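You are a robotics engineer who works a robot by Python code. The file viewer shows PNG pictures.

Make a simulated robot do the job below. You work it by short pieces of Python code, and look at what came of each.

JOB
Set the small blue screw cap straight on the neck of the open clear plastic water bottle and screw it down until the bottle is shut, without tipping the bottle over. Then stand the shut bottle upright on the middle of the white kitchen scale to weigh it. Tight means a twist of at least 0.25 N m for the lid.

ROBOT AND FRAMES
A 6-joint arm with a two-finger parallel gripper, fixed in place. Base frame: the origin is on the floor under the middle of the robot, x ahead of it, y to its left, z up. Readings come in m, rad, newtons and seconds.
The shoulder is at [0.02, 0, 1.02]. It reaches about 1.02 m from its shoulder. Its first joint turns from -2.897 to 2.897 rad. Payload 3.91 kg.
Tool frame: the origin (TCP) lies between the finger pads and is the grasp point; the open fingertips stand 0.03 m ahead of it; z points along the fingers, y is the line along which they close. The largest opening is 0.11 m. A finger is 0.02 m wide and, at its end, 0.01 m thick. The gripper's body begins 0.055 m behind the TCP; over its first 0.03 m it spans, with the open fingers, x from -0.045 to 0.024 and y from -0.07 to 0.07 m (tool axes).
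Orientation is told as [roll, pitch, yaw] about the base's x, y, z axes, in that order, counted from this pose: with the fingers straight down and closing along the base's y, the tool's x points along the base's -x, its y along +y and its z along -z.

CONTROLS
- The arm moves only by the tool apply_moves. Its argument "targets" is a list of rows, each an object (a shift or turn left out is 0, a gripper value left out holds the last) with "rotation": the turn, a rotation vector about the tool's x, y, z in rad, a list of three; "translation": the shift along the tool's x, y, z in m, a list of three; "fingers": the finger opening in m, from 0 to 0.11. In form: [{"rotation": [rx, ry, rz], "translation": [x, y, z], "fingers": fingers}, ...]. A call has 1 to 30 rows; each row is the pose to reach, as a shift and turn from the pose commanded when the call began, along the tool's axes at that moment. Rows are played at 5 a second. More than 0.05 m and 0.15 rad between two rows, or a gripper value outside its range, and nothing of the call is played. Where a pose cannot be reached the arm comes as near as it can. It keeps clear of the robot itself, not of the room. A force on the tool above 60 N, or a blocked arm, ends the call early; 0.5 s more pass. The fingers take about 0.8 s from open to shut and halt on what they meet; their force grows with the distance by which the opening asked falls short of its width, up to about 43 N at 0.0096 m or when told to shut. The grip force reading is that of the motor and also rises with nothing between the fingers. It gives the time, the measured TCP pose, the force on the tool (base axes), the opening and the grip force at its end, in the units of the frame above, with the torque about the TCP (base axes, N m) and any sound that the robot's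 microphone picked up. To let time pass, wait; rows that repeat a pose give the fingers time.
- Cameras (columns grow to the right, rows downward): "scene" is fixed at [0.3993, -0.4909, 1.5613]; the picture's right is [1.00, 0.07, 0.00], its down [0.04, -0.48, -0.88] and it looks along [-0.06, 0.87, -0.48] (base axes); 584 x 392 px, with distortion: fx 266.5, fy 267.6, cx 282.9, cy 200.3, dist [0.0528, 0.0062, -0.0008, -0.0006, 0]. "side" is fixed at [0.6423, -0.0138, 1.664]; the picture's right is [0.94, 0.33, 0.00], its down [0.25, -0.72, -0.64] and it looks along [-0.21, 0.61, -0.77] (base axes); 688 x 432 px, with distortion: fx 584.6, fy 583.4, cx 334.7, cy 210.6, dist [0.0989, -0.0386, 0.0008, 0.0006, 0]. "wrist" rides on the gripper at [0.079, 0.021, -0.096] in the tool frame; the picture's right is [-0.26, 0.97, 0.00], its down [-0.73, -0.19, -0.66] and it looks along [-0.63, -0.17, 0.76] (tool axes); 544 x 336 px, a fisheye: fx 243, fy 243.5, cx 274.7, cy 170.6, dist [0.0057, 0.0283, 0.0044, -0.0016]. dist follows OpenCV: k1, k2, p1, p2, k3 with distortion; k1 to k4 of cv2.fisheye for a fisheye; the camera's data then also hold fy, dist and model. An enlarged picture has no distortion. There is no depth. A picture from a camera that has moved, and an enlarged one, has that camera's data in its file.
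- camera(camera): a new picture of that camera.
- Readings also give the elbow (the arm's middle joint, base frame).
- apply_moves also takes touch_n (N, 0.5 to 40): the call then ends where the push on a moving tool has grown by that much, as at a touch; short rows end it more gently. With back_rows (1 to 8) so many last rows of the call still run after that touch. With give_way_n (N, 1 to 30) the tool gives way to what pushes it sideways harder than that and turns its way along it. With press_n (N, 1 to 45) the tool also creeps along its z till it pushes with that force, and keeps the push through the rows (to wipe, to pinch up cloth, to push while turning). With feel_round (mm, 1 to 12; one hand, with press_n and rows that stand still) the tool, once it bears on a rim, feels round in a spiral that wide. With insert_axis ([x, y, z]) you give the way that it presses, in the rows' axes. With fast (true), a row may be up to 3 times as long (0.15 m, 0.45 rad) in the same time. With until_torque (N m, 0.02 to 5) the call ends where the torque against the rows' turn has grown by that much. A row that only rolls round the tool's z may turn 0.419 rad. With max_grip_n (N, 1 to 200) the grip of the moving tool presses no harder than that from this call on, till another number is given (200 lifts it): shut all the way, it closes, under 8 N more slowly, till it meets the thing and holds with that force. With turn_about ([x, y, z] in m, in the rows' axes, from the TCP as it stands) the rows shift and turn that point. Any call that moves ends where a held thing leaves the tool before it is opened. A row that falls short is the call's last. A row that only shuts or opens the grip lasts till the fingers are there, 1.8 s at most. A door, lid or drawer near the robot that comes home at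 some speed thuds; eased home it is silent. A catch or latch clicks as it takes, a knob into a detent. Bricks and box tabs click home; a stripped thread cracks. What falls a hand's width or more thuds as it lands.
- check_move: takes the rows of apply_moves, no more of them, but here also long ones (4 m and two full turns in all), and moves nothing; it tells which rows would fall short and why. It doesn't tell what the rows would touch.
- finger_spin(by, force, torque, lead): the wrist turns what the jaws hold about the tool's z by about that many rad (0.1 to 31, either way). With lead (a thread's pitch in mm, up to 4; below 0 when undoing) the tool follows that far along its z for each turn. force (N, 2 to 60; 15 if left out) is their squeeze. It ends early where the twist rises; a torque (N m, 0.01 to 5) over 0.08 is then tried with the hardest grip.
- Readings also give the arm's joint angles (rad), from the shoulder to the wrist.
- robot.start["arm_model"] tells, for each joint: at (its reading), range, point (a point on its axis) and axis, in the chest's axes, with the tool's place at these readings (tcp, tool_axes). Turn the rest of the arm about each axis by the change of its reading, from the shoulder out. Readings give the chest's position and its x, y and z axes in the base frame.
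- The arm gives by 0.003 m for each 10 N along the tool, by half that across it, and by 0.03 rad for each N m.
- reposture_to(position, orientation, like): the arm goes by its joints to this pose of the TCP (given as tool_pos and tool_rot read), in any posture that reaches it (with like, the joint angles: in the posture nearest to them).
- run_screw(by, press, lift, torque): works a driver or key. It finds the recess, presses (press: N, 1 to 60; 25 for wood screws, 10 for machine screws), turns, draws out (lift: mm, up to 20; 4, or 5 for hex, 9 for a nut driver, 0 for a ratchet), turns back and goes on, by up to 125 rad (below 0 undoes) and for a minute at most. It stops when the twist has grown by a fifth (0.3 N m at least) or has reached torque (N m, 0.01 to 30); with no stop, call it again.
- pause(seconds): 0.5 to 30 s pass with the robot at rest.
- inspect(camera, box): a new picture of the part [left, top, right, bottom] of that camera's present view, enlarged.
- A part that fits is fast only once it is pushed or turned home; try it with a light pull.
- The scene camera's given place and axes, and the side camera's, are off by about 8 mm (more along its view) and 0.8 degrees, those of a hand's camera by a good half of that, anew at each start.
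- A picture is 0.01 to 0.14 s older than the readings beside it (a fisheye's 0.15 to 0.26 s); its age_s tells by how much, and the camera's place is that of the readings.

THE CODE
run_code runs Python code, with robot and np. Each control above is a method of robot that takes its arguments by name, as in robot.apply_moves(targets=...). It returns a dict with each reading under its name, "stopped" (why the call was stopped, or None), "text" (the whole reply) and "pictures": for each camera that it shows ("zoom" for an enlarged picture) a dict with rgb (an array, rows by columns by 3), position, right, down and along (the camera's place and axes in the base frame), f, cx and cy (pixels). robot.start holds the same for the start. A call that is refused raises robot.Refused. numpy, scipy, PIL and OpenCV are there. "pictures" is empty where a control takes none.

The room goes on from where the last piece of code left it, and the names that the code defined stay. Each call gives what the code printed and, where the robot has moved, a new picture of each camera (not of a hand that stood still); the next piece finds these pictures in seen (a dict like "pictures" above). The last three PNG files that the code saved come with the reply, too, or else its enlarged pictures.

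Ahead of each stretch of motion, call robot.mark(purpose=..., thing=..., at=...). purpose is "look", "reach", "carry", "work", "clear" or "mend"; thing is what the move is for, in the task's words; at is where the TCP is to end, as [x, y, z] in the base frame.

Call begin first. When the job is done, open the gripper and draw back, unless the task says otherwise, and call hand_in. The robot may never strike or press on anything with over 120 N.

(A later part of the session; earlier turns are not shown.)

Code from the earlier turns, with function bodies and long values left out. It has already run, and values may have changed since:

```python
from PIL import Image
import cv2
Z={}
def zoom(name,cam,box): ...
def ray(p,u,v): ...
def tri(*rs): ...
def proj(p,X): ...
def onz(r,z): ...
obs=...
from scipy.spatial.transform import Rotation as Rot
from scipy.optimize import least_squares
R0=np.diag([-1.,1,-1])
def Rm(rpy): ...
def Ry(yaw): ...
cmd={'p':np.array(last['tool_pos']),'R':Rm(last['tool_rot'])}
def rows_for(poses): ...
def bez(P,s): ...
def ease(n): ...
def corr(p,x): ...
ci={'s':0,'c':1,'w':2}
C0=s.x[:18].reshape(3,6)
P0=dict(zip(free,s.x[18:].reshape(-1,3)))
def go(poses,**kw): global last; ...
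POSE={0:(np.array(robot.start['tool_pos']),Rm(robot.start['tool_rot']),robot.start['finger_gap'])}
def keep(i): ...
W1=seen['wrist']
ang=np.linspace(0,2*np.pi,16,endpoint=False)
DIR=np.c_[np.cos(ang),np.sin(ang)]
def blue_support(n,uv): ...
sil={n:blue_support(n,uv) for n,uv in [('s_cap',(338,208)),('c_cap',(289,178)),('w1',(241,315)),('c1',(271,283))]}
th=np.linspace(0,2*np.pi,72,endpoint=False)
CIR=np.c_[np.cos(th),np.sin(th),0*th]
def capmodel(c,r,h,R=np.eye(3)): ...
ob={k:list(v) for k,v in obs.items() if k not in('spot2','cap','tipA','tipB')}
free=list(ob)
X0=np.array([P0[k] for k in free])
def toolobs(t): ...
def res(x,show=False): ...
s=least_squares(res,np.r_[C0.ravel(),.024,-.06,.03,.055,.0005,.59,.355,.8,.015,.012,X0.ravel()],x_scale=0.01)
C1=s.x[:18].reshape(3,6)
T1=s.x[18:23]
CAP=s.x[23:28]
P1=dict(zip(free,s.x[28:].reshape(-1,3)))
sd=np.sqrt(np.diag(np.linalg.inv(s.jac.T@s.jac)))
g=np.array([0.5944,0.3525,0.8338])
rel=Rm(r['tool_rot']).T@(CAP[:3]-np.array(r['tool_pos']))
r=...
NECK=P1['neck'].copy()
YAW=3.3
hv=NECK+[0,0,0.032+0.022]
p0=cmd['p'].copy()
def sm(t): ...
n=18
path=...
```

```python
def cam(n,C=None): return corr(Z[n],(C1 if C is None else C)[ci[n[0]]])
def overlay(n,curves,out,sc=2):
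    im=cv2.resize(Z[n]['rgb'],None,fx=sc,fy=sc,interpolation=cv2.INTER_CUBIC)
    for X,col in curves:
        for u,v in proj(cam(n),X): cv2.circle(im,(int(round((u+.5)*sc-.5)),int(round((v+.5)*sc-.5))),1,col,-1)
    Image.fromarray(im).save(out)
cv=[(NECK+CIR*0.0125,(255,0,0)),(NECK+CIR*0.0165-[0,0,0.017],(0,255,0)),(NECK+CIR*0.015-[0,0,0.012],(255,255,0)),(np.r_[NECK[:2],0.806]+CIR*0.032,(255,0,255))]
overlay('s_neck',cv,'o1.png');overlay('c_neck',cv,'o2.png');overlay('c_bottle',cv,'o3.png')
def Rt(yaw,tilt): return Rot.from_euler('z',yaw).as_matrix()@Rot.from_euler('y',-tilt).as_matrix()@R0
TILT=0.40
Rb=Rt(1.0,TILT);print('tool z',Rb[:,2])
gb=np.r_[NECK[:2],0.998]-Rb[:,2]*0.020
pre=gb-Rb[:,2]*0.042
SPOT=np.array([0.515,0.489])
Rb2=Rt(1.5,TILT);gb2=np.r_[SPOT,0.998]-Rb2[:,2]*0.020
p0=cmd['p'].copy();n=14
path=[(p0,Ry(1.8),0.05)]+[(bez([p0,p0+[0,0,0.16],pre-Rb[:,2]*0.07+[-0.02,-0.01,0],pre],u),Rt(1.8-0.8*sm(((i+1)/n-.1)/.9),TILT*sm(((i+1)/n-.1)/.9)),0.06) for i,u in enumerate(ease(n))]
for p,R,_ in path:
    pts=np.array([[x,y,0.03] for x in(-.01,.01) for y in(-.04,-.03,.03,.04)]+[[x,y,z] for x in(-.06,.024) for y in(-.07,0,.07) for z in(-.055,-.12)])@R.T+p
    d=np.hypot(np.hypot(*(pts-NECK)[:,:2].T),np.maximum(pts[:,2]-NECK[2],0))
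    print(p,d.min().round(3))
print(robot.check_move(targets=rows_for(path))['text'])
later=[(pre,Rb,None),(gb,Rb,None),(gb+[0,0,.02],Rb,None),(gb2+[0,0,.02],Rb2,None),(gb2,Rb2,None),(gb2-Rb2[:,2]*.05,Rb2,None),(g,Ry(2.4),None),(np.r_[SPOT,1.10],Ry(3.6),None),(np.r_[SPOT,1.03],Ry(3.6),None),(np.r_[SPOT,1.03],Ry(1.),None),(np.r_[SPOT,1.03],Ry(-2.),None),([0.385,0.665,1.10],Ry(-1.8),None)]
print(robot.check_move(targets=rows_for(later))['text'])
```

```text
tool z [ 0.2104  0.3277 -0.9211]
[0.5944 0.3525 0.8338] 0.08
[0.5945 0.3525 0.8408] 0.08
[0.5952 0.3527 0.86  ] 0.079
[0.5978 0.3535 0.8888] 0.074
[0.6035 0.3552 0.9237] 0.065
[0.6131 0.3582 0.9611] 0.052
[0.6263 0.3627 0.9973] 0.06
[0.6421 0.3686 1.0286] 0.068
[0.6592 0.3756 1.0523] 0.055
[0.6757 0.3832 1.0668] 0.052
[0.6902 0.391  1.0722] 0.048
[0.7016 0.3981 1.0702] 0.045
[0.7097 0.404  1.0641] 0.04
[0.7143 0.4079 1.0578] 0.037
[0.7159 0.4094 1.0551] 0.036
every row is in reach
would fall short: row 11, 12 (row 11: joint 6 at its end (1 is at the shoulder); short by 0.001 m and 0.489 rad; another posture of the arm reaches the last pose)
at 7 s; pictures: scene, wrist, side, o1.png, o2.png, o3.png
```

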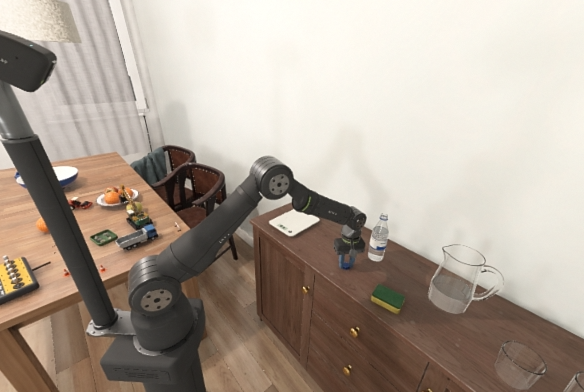

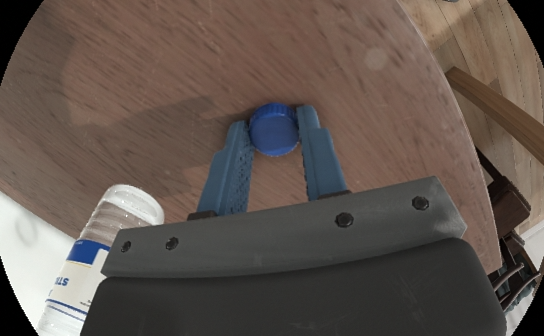

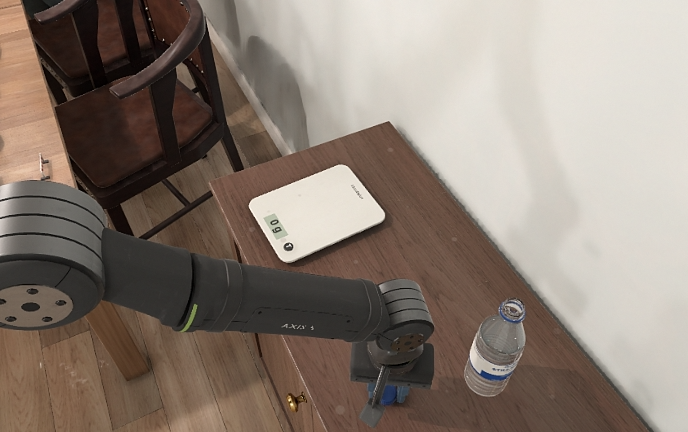

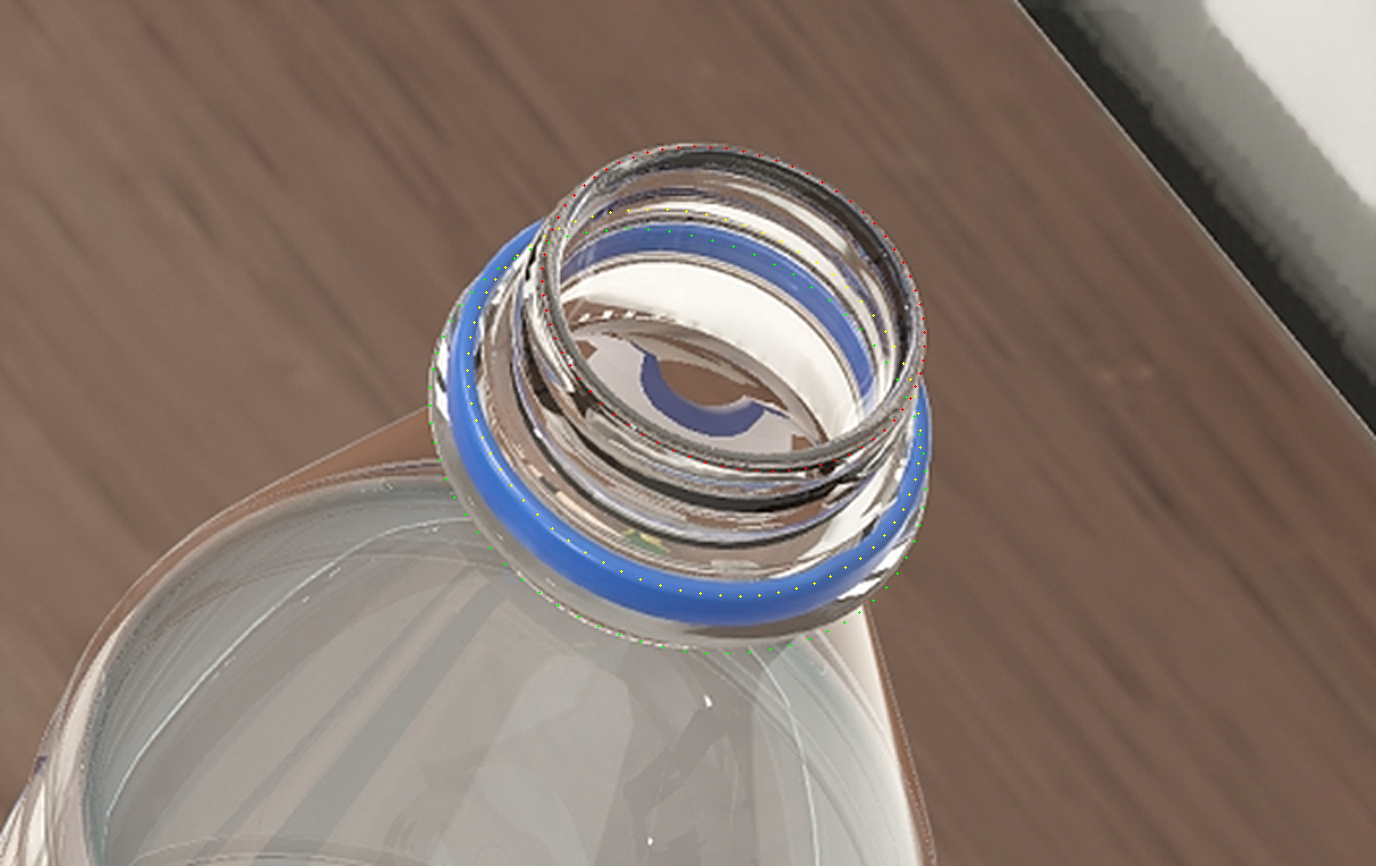

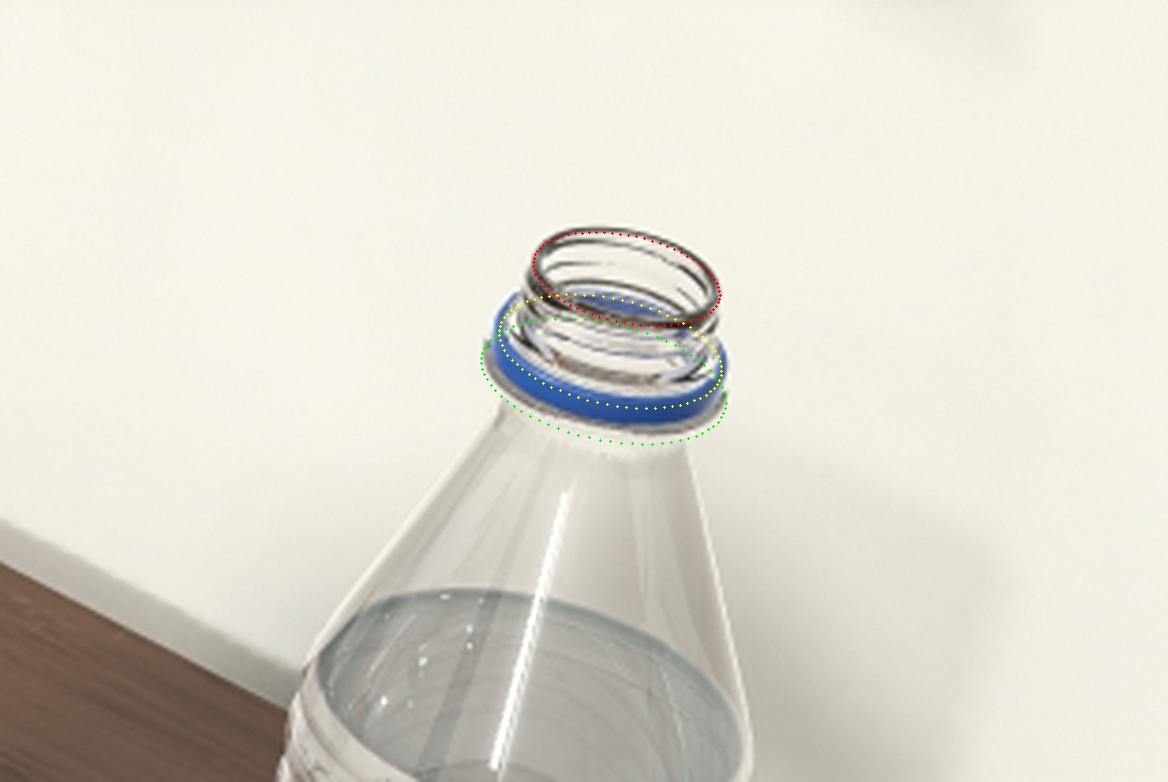

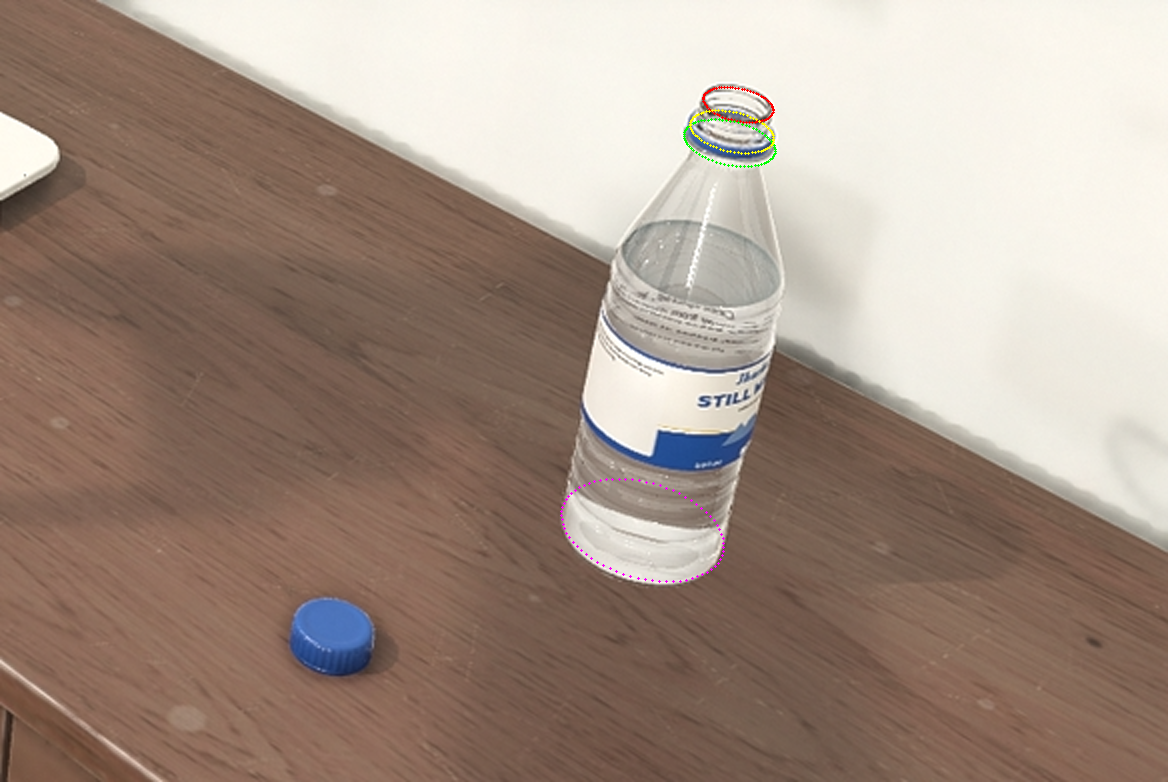

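```python
robot.mark(purpose='mend',thing='small blue screw cap',at=cmd['p'].tolist())
r=go(path[:1])
robot.mark(purpose='reach',thing='open clear plastic water bottle',at=pre.tolist())
r=go(path[1:])
keep(3)
zoom('w3','wrist',[190,10,370,170])
zoom('c3','scene',[352,192,412,232])
zoom('s3','side',[450,265,580,350])
```

```text
time: 7.9
tool_pos: [0.5934, 0.353, 0.832]
tool_rot: [0.004, 0.0, 1.8]
contact_force: [0.0, -0.1, -0.2]
mean force: [-0.11, 0.21, -0.11]
moment: [0.01, 0.0, -0.02]
finger_gap: 0.0506
grasp_force: 0.1
joint angles: [-0.552, 1.026, 0.0, 1.068, 0.002, 1.051, -1.25]
elbow: [0.3107, 0.1822, 1.2619]
joints allow a turn about the tool's z of: [4.189, -1.745]
chest position: [0.0001, -0.0001, 1.0199]
chest axes: [[1.0, 0.0, 0.0], [0.0, 1.0, 0.0], [0.0, 0.0, 1.0]]
time: 11.1
tool_pos: [0.7152, 0.4108, 1.0547]
tool_rot: [0.0, -0.393, 1.005]
contact_force: [0.2, 0.0, -0.1]
moment: [0.0, -0.01, 0.01]
finger_gap: 0.0603
grasp_force: 0.1
joint angles: [-0.483, 1.0, 0.0, 0.567, 0.206, 1.236, -0.555]
elbow: [0.3191, 0.1559, 1.2699]
joints allow a turn about the tool's z of: [3.491, -2.443]
chest position: [0.0001, -0.0001, 1.0199]
chest axes: [[1.0, 0.0, 0.0], [0.0, 1.0, 0.0], [0.0, 0.0, 1.0]]
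w3 (544, 544, 3) {'position': array([0.6365, 0.3285, 1.113 ]), 'right': array([-0.6886,  0.718 ,  0.1016]), 'down': array([0.3931, 0.2518, 0.8843]), 'along': array([ 0.6094,  0.6489, -0.4556]), 'f': 599.6, 'cx': 254.2, 'cy': 516.1, 'age_s': 0.229}
c3 (391, 584, 3) {'position': array([ 0.3993, -0.4909,  1.5613]), 'right': array([0.9973, 0.0729, 0.    ]), 'down': array([ 0.0352, -0.4807, -0.8762]), 'along': array([-0.0639,  0.8739, -0.482 ]), 'f': 2627.8, 'cx': -676.6, 'cy': 80.7, 'age_s': 0.054}
s3 (433, 688, 3) {'position': array([ 0.6423, -0.0138,  1.664 ]), 'right': array([0.9431, 0.3325, 0.    ]), 'down': array([ 0.2545, -0.7218, -0.6436]), 'along': array([-0.214 ,  0.607 , -0.7654]), 'f': 2987.3, 'cx': -563.8, 'cy': -273.6, 'age_s': 0.095}
at 11 s; pictures: scene, wrist, side, w3.png, c3.png, s3.png
```

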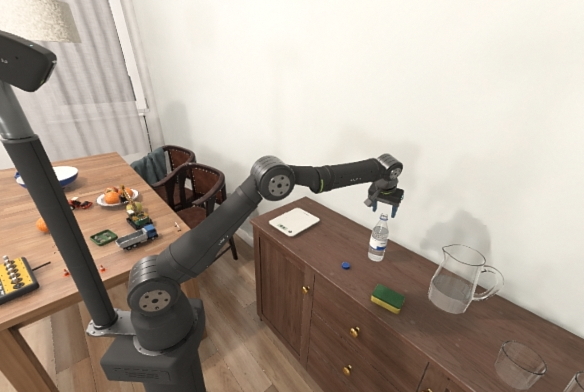

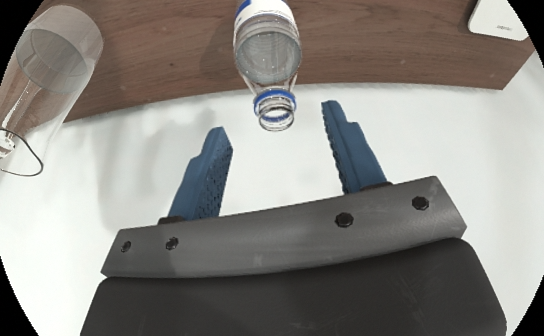

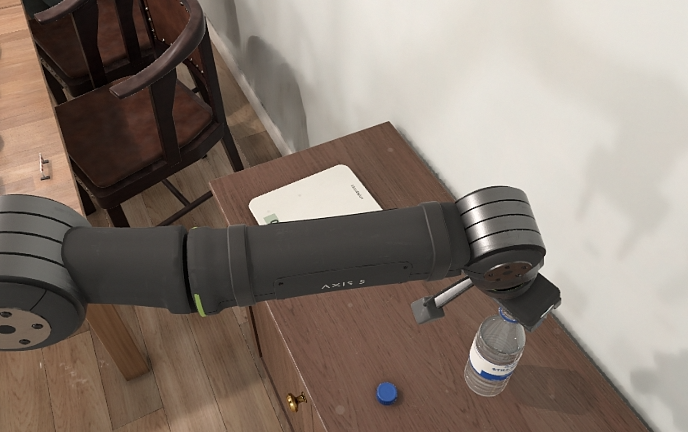

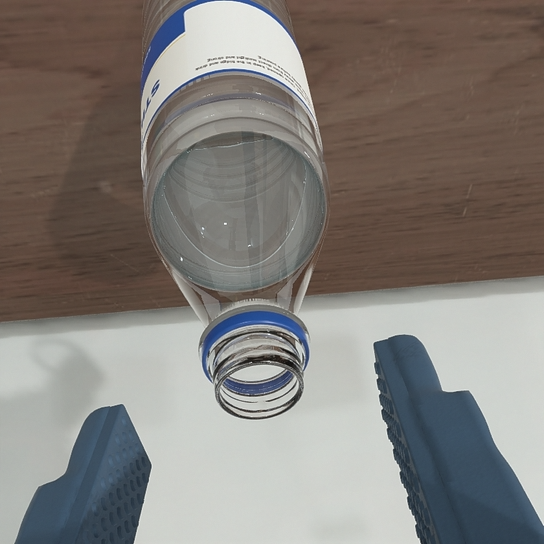

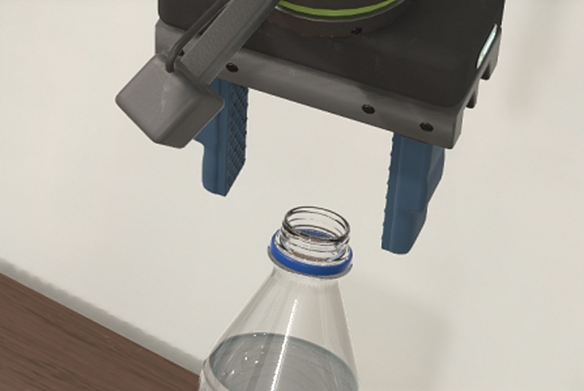

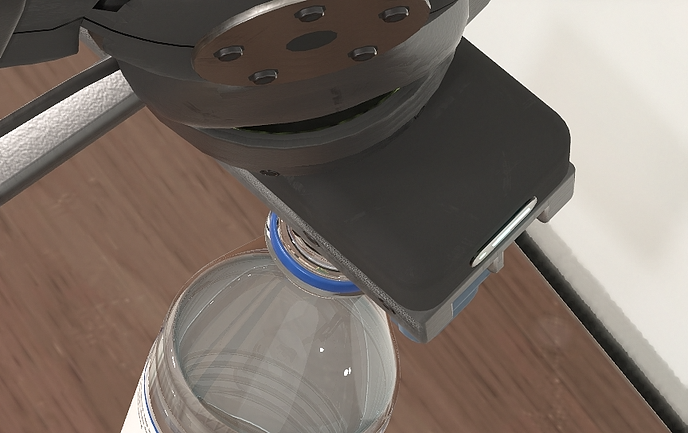

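```python
print('pred',proj(cam('w3'),NECK))
ob['neck']+=[('w3',259,390),('c3',316.5,223)]
_to=toolobs
def toolobs(t):
    sx,sz,y1,y2,e=t;g=POSE[3][2]/2+e
    return _to(t)+[(3,[.01,g,.03],[('c3',225,196)],1.5),(3,[.01,-g,.03],[('c3',382,249)],1.5),
     (3,[sx,-y2,sz],[('c3',426.5,127)],1),(3,[sx,-y1,sz],[('c3',368.5,109)],1),(3,[sx,y1,sz],[('c3',232,67)],1),
     (2,[sx,-y2,sz],[('c2',518,18)],1),(2,[sx,y1,sz],[('c2',273,39.5)],1),(2,[sx,y2,sz],[('c2',200,45)],1)]
s=least_squares(res,s.x,x_scale=0.01)
C1=s.x[:18].reshape(3,6);T1=s.x[18:23];CAP=s.x[23:28];P1=dict(zip(free,s.x[28:].reshape(-1,3)))
print(C1,s.cost,T1,'cap',CAP,'neck',P1['neck'],sep='\n');print(proj(cam('w3'),P1['neck']))
NECK=P1['neck'].copy()
```

```text
pred [[257.4026 398.0816]]
[[ 0.0051  0.002  -0.0035  0.0039 -0.0056  0.007 ]
 [-0.0028 -0.0035 -0.0124 -0.002  -0.0033 -0.0147]
 [-0.0009  0.0062 -0.0016  0.0044 -0.0077 -0.0014]]
57.68492418848914
[ 0.0243 -0.065   0.0252  0.046   0.001 ]
cap
[0.5938 0.3524 0.7994 0.0156 0.0129]
neck
[0.7286 0.4302 1.0105]
[[259.3146 395.6583]]
at 11 s; pictures: none, as the robot has not moved
```

```python
r=robot.camera(camera='wrist');print(r['text'],r.keys())
zoom('w3b','wrist',[235,70,315,145])
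zoom('c3b','scene',[352,192,412,232])
cv=[(NECK+CIR*0.0125,(255,0,0)),(NECK+CIR*0.0165-[0,0,0.016],(0,255,0))]
overlay('w3b',cv,'o1.png')
```

```text
taken dict_keys(['stopped', 'text', 'taken', 'pictures'])
w3b (544, 544, 3) {'position': array([0.6365, 0.3285, 1.113 ]), 'right': array([-0.6886,  0.718 ,  0.1016]), 'down': array([0.3931, 0.2518, 0.8843]), 'along': array([ 0.6094,  0.6489, -0.4556]), 'f': 1546.3, 'cx': 269.9, 'cy': 695.0, 'age_s': 0.229}
c3b (391, 584, 3) {'position': array([ 0.3993, -0.4909,  1.5613]), 'right': array([0.9973, 0.0729, 0.    ]), 'down': array([ 0.0352, -0.4807, -0.8762]), 'along': array([-0.0639,  0.8739, -0.482 ]), 'f': 2627.8, 'cx': -676.6, 'cy': 80.7, 'age_s': 0.054}
at 11 s; pictures: w3b.png, c3b.png, o1.png
```

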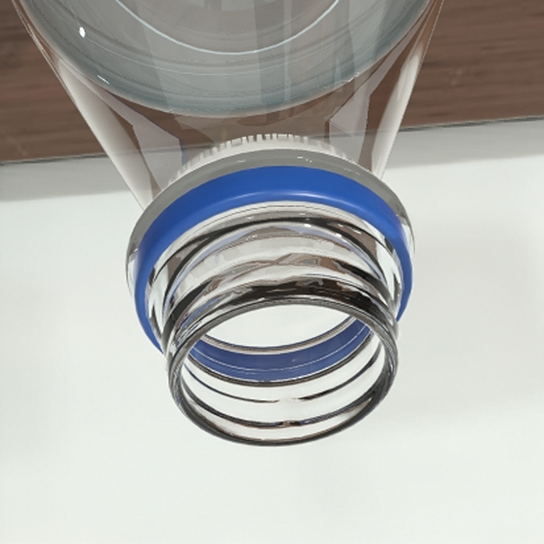

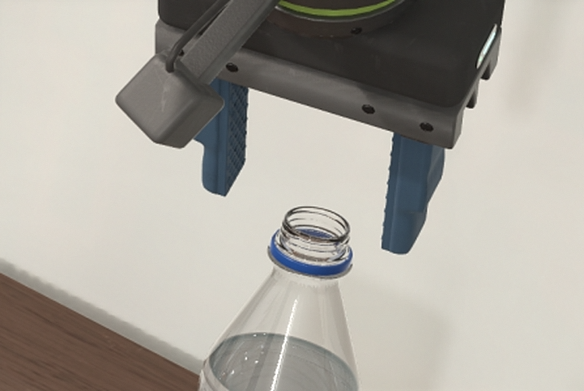

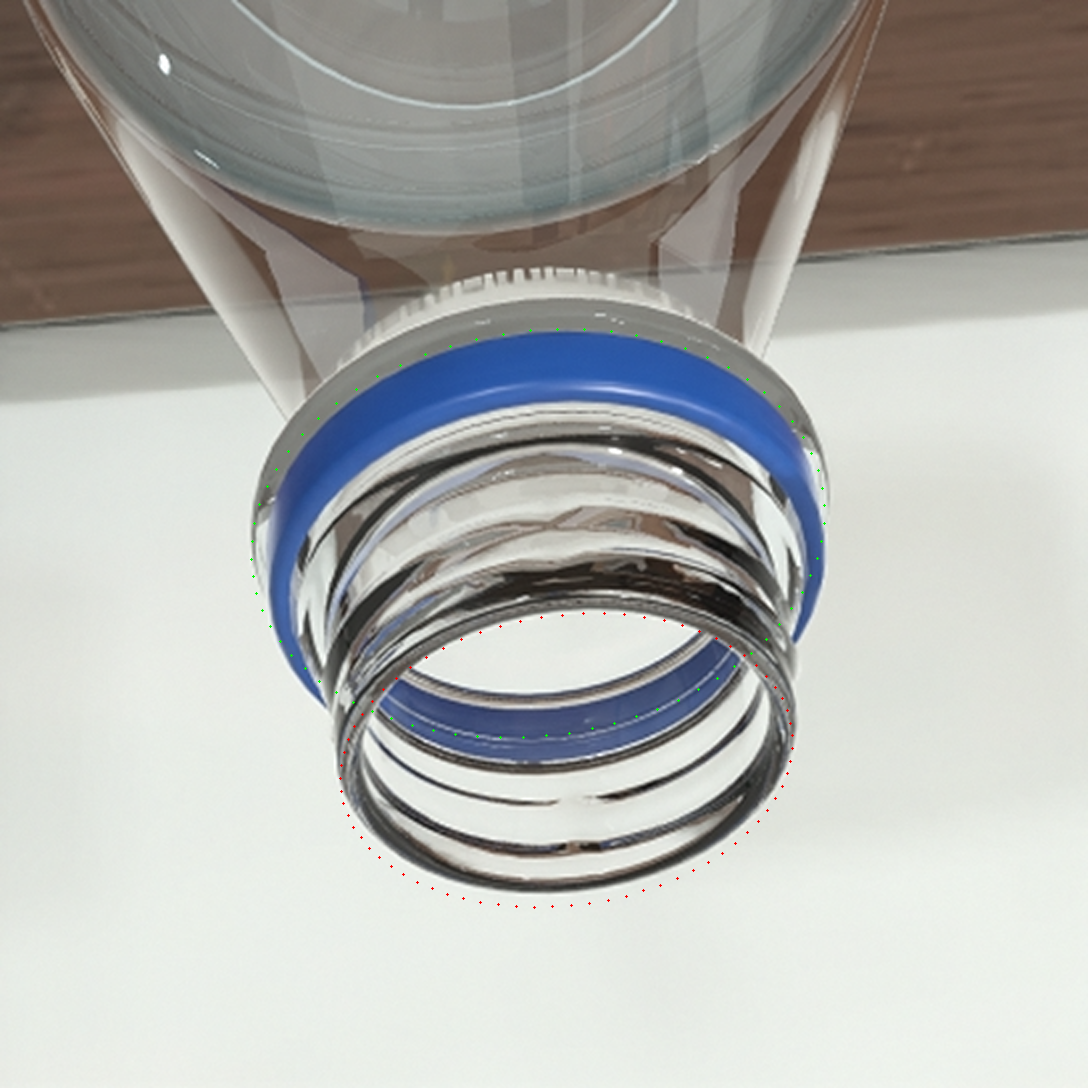

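```python
gb=np.r_[NECK[:2],0.998]-Rb[:,2]*0.020
robot.mark(purpose='reach',thing='open clear plastic water bottle',at=gb.tolist())
p0=cmd['p'].copy()
r=go([(p0+(gb-p0)*u,Rb,0.06-0.012*u) for u in ease(5)])
rel=Rm(r['tool_rot']).T@(np.r_[NECK[:2],0.998]-np.array(r['tool_pos']));print('neck in tool',rel)
if r['stopped'] is None and abs(rel[1])<0.002:
    r=go([(gb,Rb,0.0)],max_grip_n=30)
    zoom('c4','scene',[340,195,430,270])
    zoom('w4','wrist',[220,80,330,180])
```

```text
time: 12.3
tool_pos: [0.7244, 0.4238, 1.0149]
tool_rot: [-0.002, -0.397, 1.006]
contact_force: [-0.5, -0.1, 0.4]
moment: [-0.01, 0.03, 0.01]
finger_gap: 0.0482
grasp_force: 0.1
joint angles: [-0.496, 1.066, 0.0, 0.543, 0.202, 1.187, -0.553]
elbow: [0.3319, 0.1695, 1.2477]
joints allow a turn about the tool's z of: [3.491, -2.443]
chest position: [0.0001, -0.0001, 1.0199]
chest axes: [[1.0, 0.0, 0.0], [0.0, 1.0, 0.0], [0.0, 0.0, 1.0]]
neck in tool [-0.0005 -0.0001  0.0185]
time: 14.4
tool_pos: [0.7239, 0.4238, 1.0149]
tool_rot: [-0.003, -0.401, 1.007]
contact_force: [0.7, -1.8, 0.9]
mean force: [0.11, -0.26, -0.11]
moment: [-0.11, -0.11, -0.01]
finger_gap: 0.0256
grasp_force: 25.3
joint angles: [-0.496, 1.061, 0.0, 0.55, 0.204, 1.18, -0.555]
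elbow: [0.3313, 0.1668, 1.2526]
joints allow a turn about the tool's z of: [3.491, -2.443]
chest position: [0.0001, -0.0001, 1.0199]
chest axes: [[1.0, 0.0, 0.0], [0.0, 1.0, 0.0], [0.0, 0.0, 1.0]]
c4 (391, 584, 3) {'position': array([ 0.3993, -0.4909,  1.5613]), 'right': array([0.9973, 0.0729, 0.    ]), 'down': array([ 0.0352, -0.4807, -0.8762]), 'along': array([-0.0639,  0.8739, -0.482 ]), 'f': 1403.9, 'cx': -239.3, 'cy': 27.6, 'age_s': 0.054}
w4 (544, 544, 3) {'position': array([0.6463, 0.342 , 1.0725]), 'right': array([-0.6889,  0.7185,  0.0961]), 'down': array([0.3828, 0.248 , 0.8899]), 'along': array([ 0.6155,  0.6499, -0.4458]), 'f': 1127.4, 'cx': 270.4, 'cy': 473.3, 'age_s': 0.229}
at 14 s; pictures: scene, wrist, side, c4.png, w4.png
```

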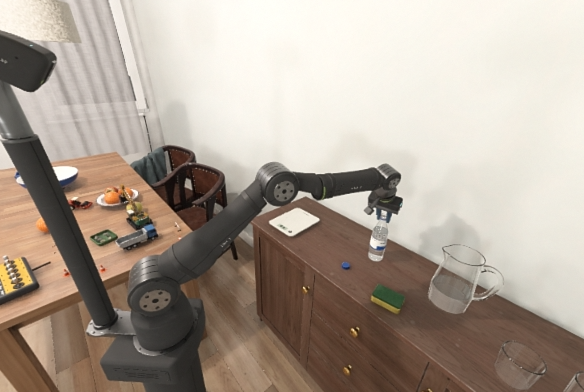

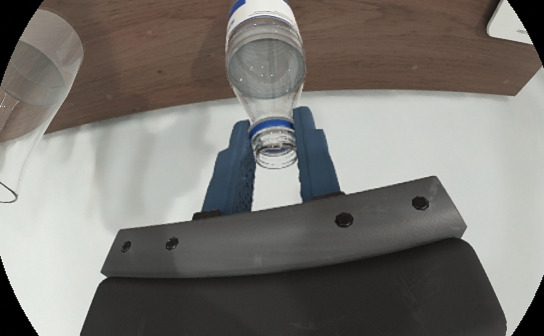

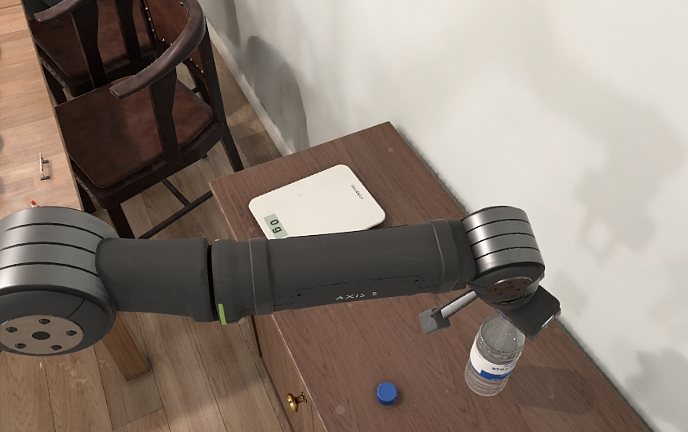

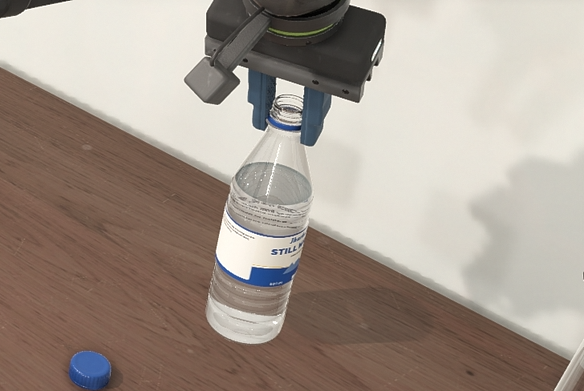

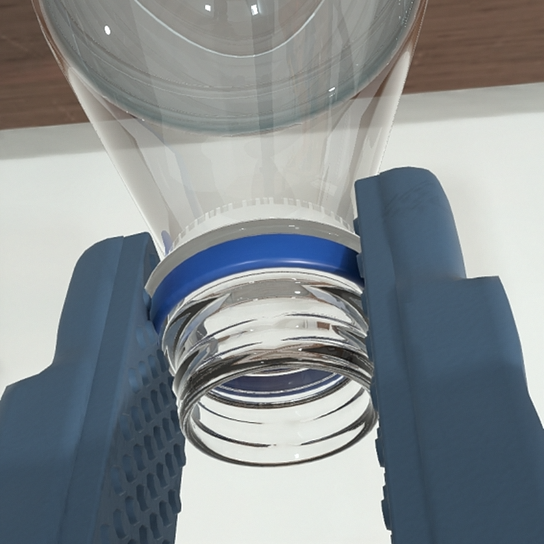

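```python
gb2=np.r_[SPOT,0.998]-Rb2[:,2]*0.020
robot.mark(purpose='carry',thing='open clear plastic water bottle',at=gb2.tolist())
a=np.r_[NECK[:2],0.998];b=np.r_[SPOT,0.998]
n=22;path=[]
for i in range(n):
    t=(i+1)/n;u=sm((t-0.12)/0.82)
    h=0.018*sm(t/0.25)-0.011*sm((t-0.72)/0.28)
    R=Rt(1.0+0.5*u,TILT)
    path.append((a+(b-a)*u+[0,0,h]-R[:,2]*0.020,R,None))
r=go(path)
zoom('c5','scene',[280,185,380,260])
zoom('w5','wrist',[220,80,330,180])
```

```text
time: 19.2
tool_pos: [0.5149, 0.4814, 1.0226]
tool_rot: [-0.002, -0.397, 1.496]
contact_force: [0.4, 0.4, -4.3]
moment: [-0.06, 0.0, 0.0]
finger_gap: 0.0256
grasp_force: 24.9
joint angles: [-0.689, 0.73, 0.0, 1.127, 0.33, 1.028, -0.942]
elbow: [0.2207, 0.1633, 1.3542]
joints allow a turn about the tool's z of: [3.84, -1.92]
chest position: [0.0002, 0.0, 1.0199]
chest axes: [[1.0, 0.0, -0.0001], [0.0, 1.0, -0.0001], [0.0001, 0.0001, 1.0]]
c5 (391, 584, 3) {'position': array([ 0.3993, -0.4909,  1.5613]), 'right': array([0.9973, 0.0729, 0.    ]), 'down': array([ 0.0352, -0.4807, -0.8762]), 'along': array([-0.0639,  0.8739, -0.482 ]), 'f': 1399.4, 'cx': 46.0, 'cy': 79.7, 'age_s': 0.097}
w5 (544, 544, 3) {'position': array([0.4846, 0.3738, 1.0812]), 'right': array([-0.9461,  0.3087,  0.0982]), 'down': array([0.224 , 0.4044, 0.8867]), 'along': array([ 0.2339,  0.8609, -0.4517]), 'f': 1127.4, 'cx': 270.4, 'cy': 473.3, 'age_s': 0.206}
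at 19 s; pictures: scene, wrist, side, c5.png, w5.png
```

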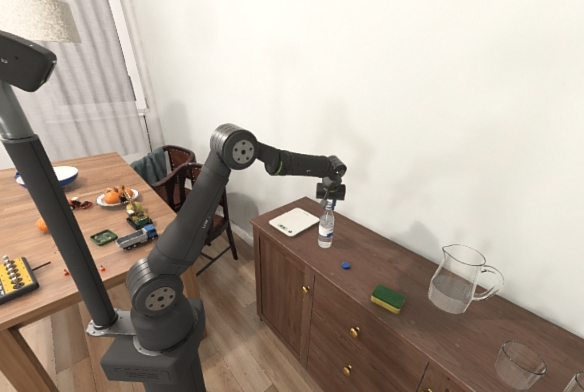

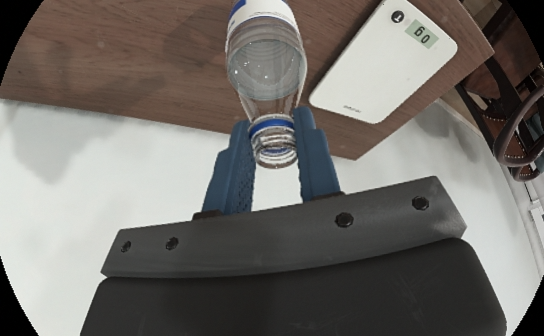

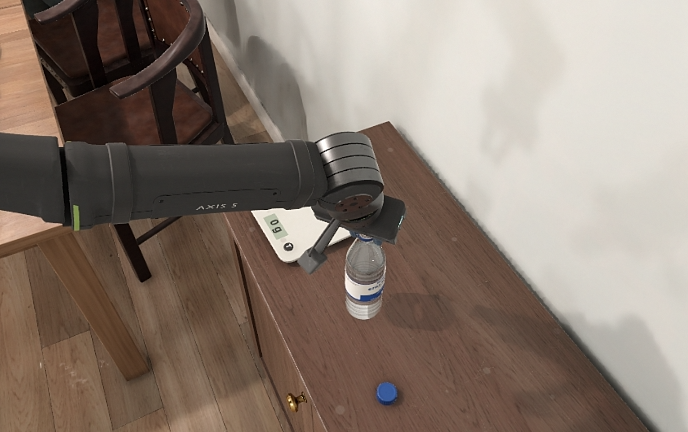

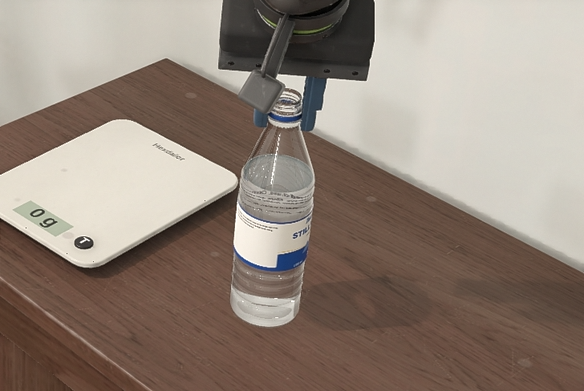

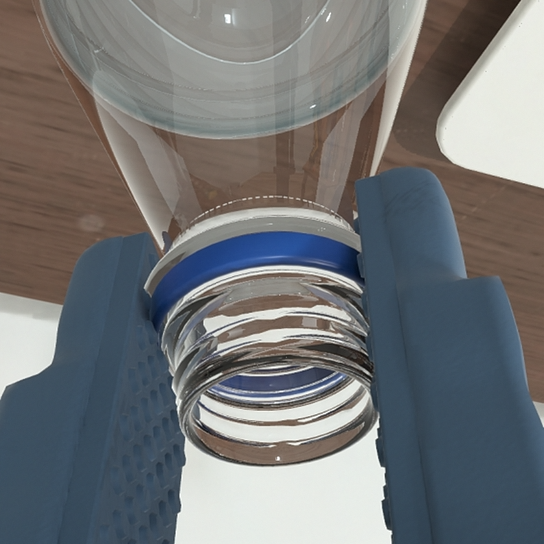

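```python
p0=cmd['p'].copy()
r=go([(p0+[0,0,-d],Rb2,None) for d in(0.003,0.006,0.008,0.009)],touch_n=5)
if r['contact_force'][2]>-2.0:
    robot.mark(purpose='clear',thing='open clear plastic water bottle',at=cmd['p'].tolist())
    r=go([(cmd['p'].copy(),cmd['R'],0.06)])
zoom('s_cap2','side',[355,365,420,420]);zoom('c_cap2','scene',[325,252,367,280])
print(blue_support('s_cap2',(338,208))-sil['s_cap']);print(blue_support('c_cap2',(289,178))-sil['c_cap'])
zoom('c6','scene',[280,185,380,260])
```

```text
time: 20.9
tool_pos: [0.5151, 0.4811, 1.0151]
tool_rot: [-0.002, -0.395, 1.498]
contact_force: [-1.4, -0.2, -2.8]
moment: [-0.05, -0.03, -0.03]
finger_gap: 0.0256
grasp_force: 24.8
joint angles: [-0.689, 0.735, 0.0, 1.136, 0.332, 1.014, -0.946]
elbow: [0.22, 0.165, 1.3498]
joints allow a turn about the tool's z of: [3.84, -1.92]
chest position: [0.0001, -0.0001, 1.0199]
chest axes: [[1.0, 0.0, 0.0], [0.0, 1.0, 0.0], [0.0, 0.0, 1.0]]
stopped in row 4: the force on the tool changed by as much as was asked; the commanded pose now lies on the row's line, as far along as the tool got
s_cap2 (433, 688, 3) {'position': array([ 0.6423, -0.0138,  1.664 ]), 'right': array([0.9431, 0.3325, 0.    ]), 'down': array([ 0.2545, -0.7218, -0.6436]), 'along': array([-0.214 ,  0.607 , -0.7654]), 'f': 4695.0, 'cx': -75.9, 'cy': -1231.0, 'age_s': 0.076}
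c_cap2 (391, 584, 3) {'position': array([ 0.3993, -0.4909,  1.5613]), 'right': array([0.9973, 0.0729, 0.    ]), 'down': array([ 0.0352, -0.4807, -0.8762]), 'along': array([-0.0639,  0.8739, -0.482 ]), 'f': 3733.2, 'cx': -587.5, 'cy': -716.1, 'age_s': 0.102}
[ 2.      1.6892  0.7071  0.5412  0.     -0.831  -1.4142 -1.6892 -2.     -1.4651 -0.7071 -0.7654  0.      0.7654  1.4142  2.0063]
[ 1.      0.9239  0.      0.2242  0.     -0.8582 -0.7071 -1.1481 -2.     -0.9239 -0.7071 -0.2242  0.      0.6069  0.7071  0.9239]
c6 (391, 584, 3) {'position': array([ 0.3993, -0.4909,  1.5613]), 'right': array([0.9973, 0.0729, 0.    ]), 'down': array([ 0.0352, -0.4807, -0.8762]), 'along': array([-0.0639,  0.8739, -0.482 ]), 'f': 1399.4, 'cx': 46.0, 'cy': 79.7, 'age_s': 0.102}
at 21 s; pictures: scene, wrist, side, s_cap2.png, c_cap2.png, c6.png
```

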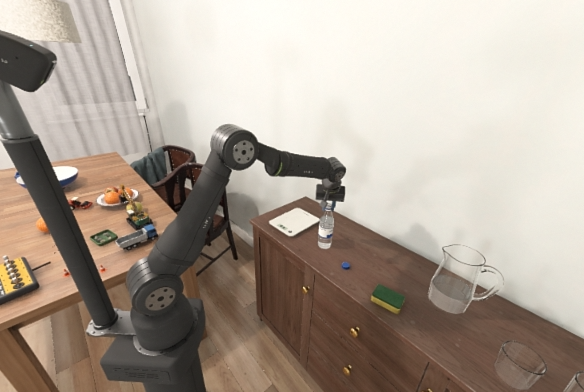

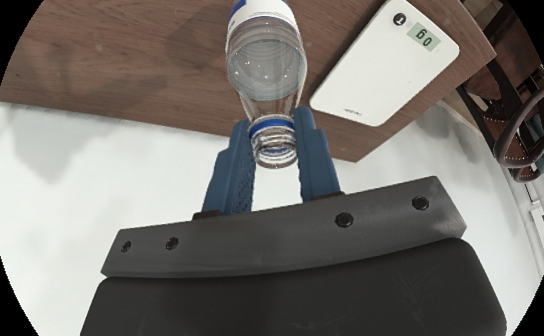

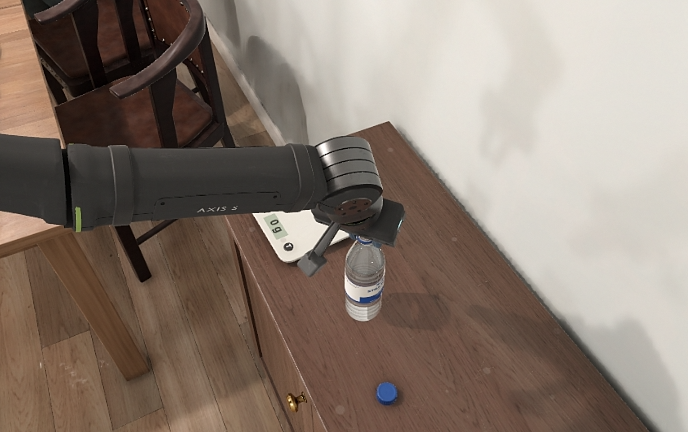

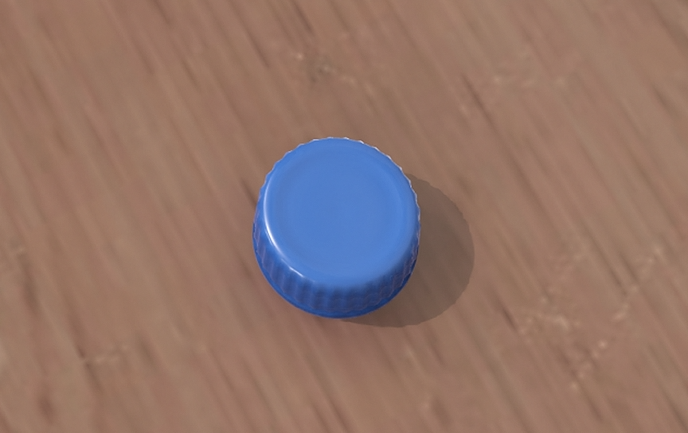

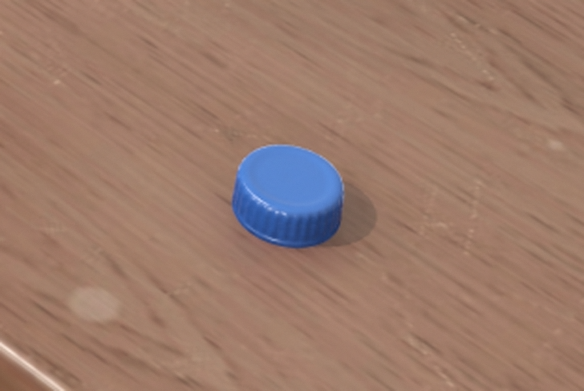

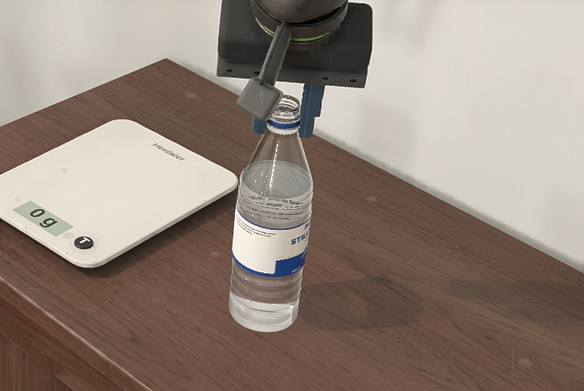

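```python
N2=np.r_[SPOT,NECK[2]]
def clear_of_bottle(p,R,gap,N):
    pts=np.array([[x,sg*y,z] for x in(-.01,0,.01) for sg in(-1,1) for y in(gap/2,gap/2+.014) for z in(.03,.015,0,-.03)]+[[x,y,z] for x in(-.045,0,.024) for y in(-.07,-.035,0,.035,.07) for z in(-.055,-.09,-.13)]+[[-.068,y,z] for y in(-.025,.025) for z in(-.07,-.13)]+[[.11,y,z] for y in(0,.045) for z in(-.085,-.125)])@R.T+p
    rad=np.interp(pts[:,2],[0.8,0.94,0.99,1.02],[.033,.033,.017,.017])
    return np.hypot(np.maximum(np.hypot(*(pts-N)[:,:2].T)-rad,0),np.maximum(pts[:,2]-N[2],0)).min()
g=np.array([0.5946,0.3523,0.8345]);YC=2.4
p0=cmd['p'].copy();n=18
path=[]
for i,u in enumerate(ease(n)):
    w=sm(((i+1)/n-.12)/.72)
    path.append((bez([p0,p0+[-0.005,-0.06,0.05],[0.585,0.36,1.04],g+[0,0,0.12],g+[0,0,0.05],g],u),Rt(1.5+(YC-1.5)*w,TILT*(1-w)),0.06-0.012*sm(((i+1)/n-.5)/.4)))
cl=[round(clear_of_bottle(p,R,f,N2),3) for p,R,f in path];print(cl)
chk=robot.check_move(targets=rows_for(path))['text'];print(chk)
if min(cl)>0.009 and 'every row' in chk:
    robot.mark(purpose='clear',thing='open clear plastic water bottle',at=cmd['p'].tolist())
    r=go([(cmd['p'].copy(),cmd['R'],0.06)])
    cmd['R']=Rb2;cmd['p']=np.r_[gb2[:2],r['tool_pos'][2]+0.0005]
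    keep(4);zoom('w6','wrist',[220,80,330,180])
    robot.mark(purpose='reach',thing='small blue screw cap',at=g.tolist())
    r=go(path)
    rel=Rm(r['tool_rot']).T@(CAP[:3]+[0.0004,0.0001,0]-np.array(r['tool_pos']));print('cap bottom in tool',rel)
```

```text
[np.float64(0.012), np.float64(0.012), np.float64(0.011), np.float64(0.016), np.float64(0.029), np.float64(0.047), np.float64(0.067), np.float64(0.083), np.float64(0.086), np.float64(0.078), np.float64(0.073), np.float64(0.07), np.float64(0.061), np.float64(0.053), np.float64(0.053), np.float64(0.053), np.float64(0.053), np.float64(0.053)]
every row is in reach
time: 21.4
tool_pos: [0.5152, 0.4812, 1.0153]
tool_rot: [-0.002, -0.395, 1.498]
contact_force: [0.2, -0.1, -1.1]
mean force: [-0.36, 0.24, -0.84]
moment: [0.0, 0.01, 0.01]
finger_gap: 0.0596
grasp_force: 0.0
joint angles: [-0.689, 0.735, 0.0, 1.134, 0.332, 1.014, -0.946]
elbow: [0.22, 0.165, 1.3498]
joints allow a turn about the tool's z of: [3.84, -1.92]
chest position: [0.0001, -0.0001, 1.0199]
chest axes: [[1.0, 0.0, 0.0], [0.0, 1.0, 0.0], [0.0, 0.0, 1.0]]
w6 (544, 544, 3) {'position': array([0.4854, 0.3749, 1.0746]), 'right': array([-0.946 ,  0.309 ,  0.0976]), 'down': array([0.2243, 0.4069, 0.8855]), 'along': array([ 0.2338,  0.8596, -0.4544]), 'f': 1127.4, 'cx': 270.4, 'cy': 473.3, 'age_s': 0.225}
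time: 25.4
tool_pos: [0.5945, 0.3524, 0.8353]
tool_rot: [0.002, -0.002, 2.4]
contact_force: [-0.8, -0.1, -0.4]
moment: [0.03, -0.01, -0.02]
finger_gap: 0.0479
grasp_force: 0.0
joint angles: [-0.552, 1.021, 0.0, 1.072, 0.002, 1.051, -1.848]
elbow: [0.3149, 0.1788, 1.2675]
joints allow a turn about the tool's z of: [4.712, -1.047]
chest position: [0.0001, -0.0001, 1.0199]
chest axes: [[1.0, 0.0, 0.0], [0.0, 1.0, 0.0], [0.0, 0.0, 1.0]]
cap bottom in tool [-0.0002  0.      0.0359]
at 25 s; pictures: scene, wrist, side, w6.png
```

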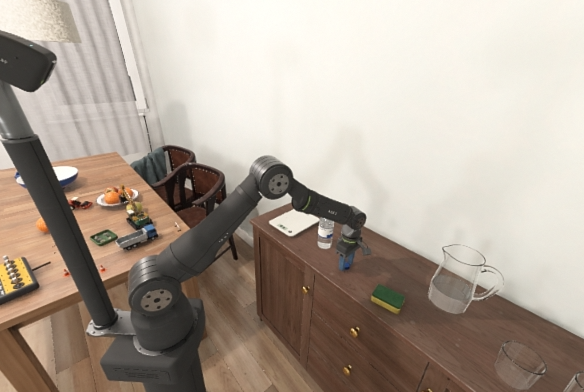

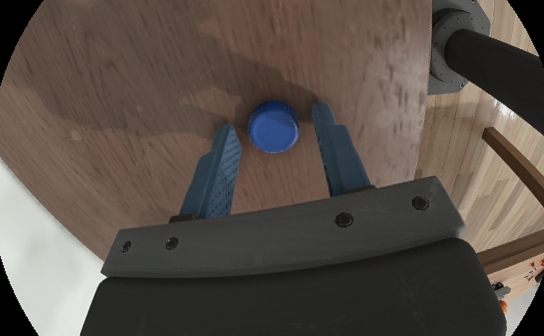

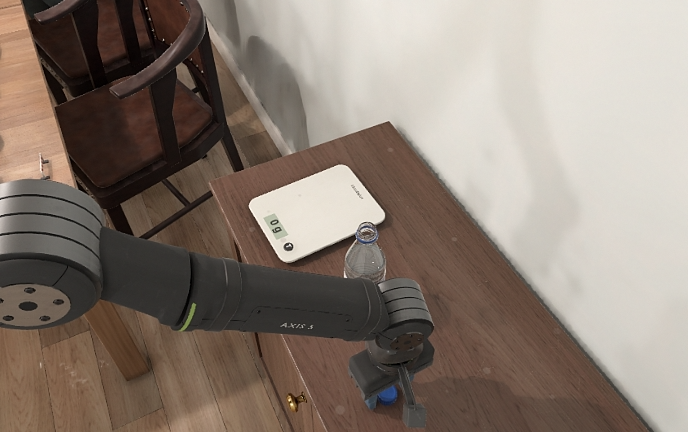

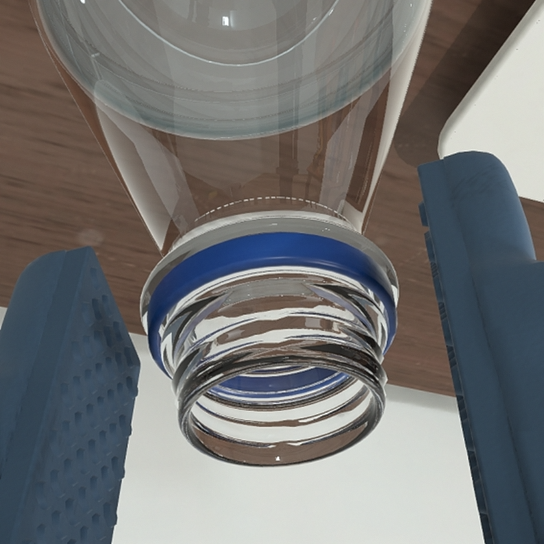

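```python
g2=g-[0,0,0.0026]
robot.mark(purpose='reach',thing='small blue screw cap',at=g2.tolist())
r=go([(g2,Ry(YC),0.040),(g2,Ry(YC),0.0)],max_grip_n=200)
keep(5)
rel=Rm(r['tool_rot']).T@(CAP[:3]+[0.0004,0.0001,0]-np.array(r['tool_pos']));print('cap bottom in tool',rel)
zoom('w7','wrist',[220,80,330,180])
zoom('c7','scene',[325,250,367,278])
zoom('s7','side',[335,212,400,257])
```

```text
time: 26.6
tool_pos: [0.5929, 0.3534, 0.8323]
tool_rot: [0.002, -0.002, 2.4]
contact_force: [0.3, 0.5, -0.3]
moment: [-0.02, 0.04, 0.01]
finger_gap: 0.0302
grasp_force: 43.2
joint angles: [-0.552, 1.025, 0.0, 1.072, 0.002, 1.047, -1.848]
elbow: [0.3126, 0.1791, 1.2615]
joints allow a turn about the tool's z of: [4.712, -1.047]
chest position: [0.0001, -0.0001, 1.0199]
chest axes: [[1.0, 0.0, 0.0], [0.0, 1.0, 0.0], [0.0, 0.0, 1.0]]
cap bottom in tool [ 0.0016 -0.0003  0.0329]
w7 (544, 544, 3) {'position': array([0.6381, 0.2843, 0.9276]), 'right': array([-0.8427, -0.5384,  0.0028]), 'down': array([-0.4047,  0.6368,  0.6563]), 'along': array([-0.3551,  0.5519, -0.7545]), 'f': 1127.4, 'cx': 270.4, 'cy': 473.3, 'age_s': 0.203}
c7 (391, 584, 3) {'position': array([ 0.3993, -0.4909,  1.5613]), 'right': array([0.9973, 0.0729, 0.    ]), 'down': array([ 0.0352, -0.4807, -0.8762]), 'along': array([-0.0639,  0.8739, -0.482 ]), 'f': 3733.2, 'cx': -587.5, 'cy': -688.7, 'age_s': 0.061}
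s7 (433, 688, 3) {'position': array([ 0.6423, -0.0138,  1.664 ]), 'right': array([0.9431, 0.3325, 0.    ]), 'down': array([ 0.2545, -0.7218, -0.6436]), 'along': array([-0.214 ,  0.607 , -0.7654]), 'f': 5618.7, 'cx': 28.8, 'cy': -13.4, 'age_s': 0.102}
at 27 s; pictures: scene, wrist, side, w7.png, c7.png, s7.png
```

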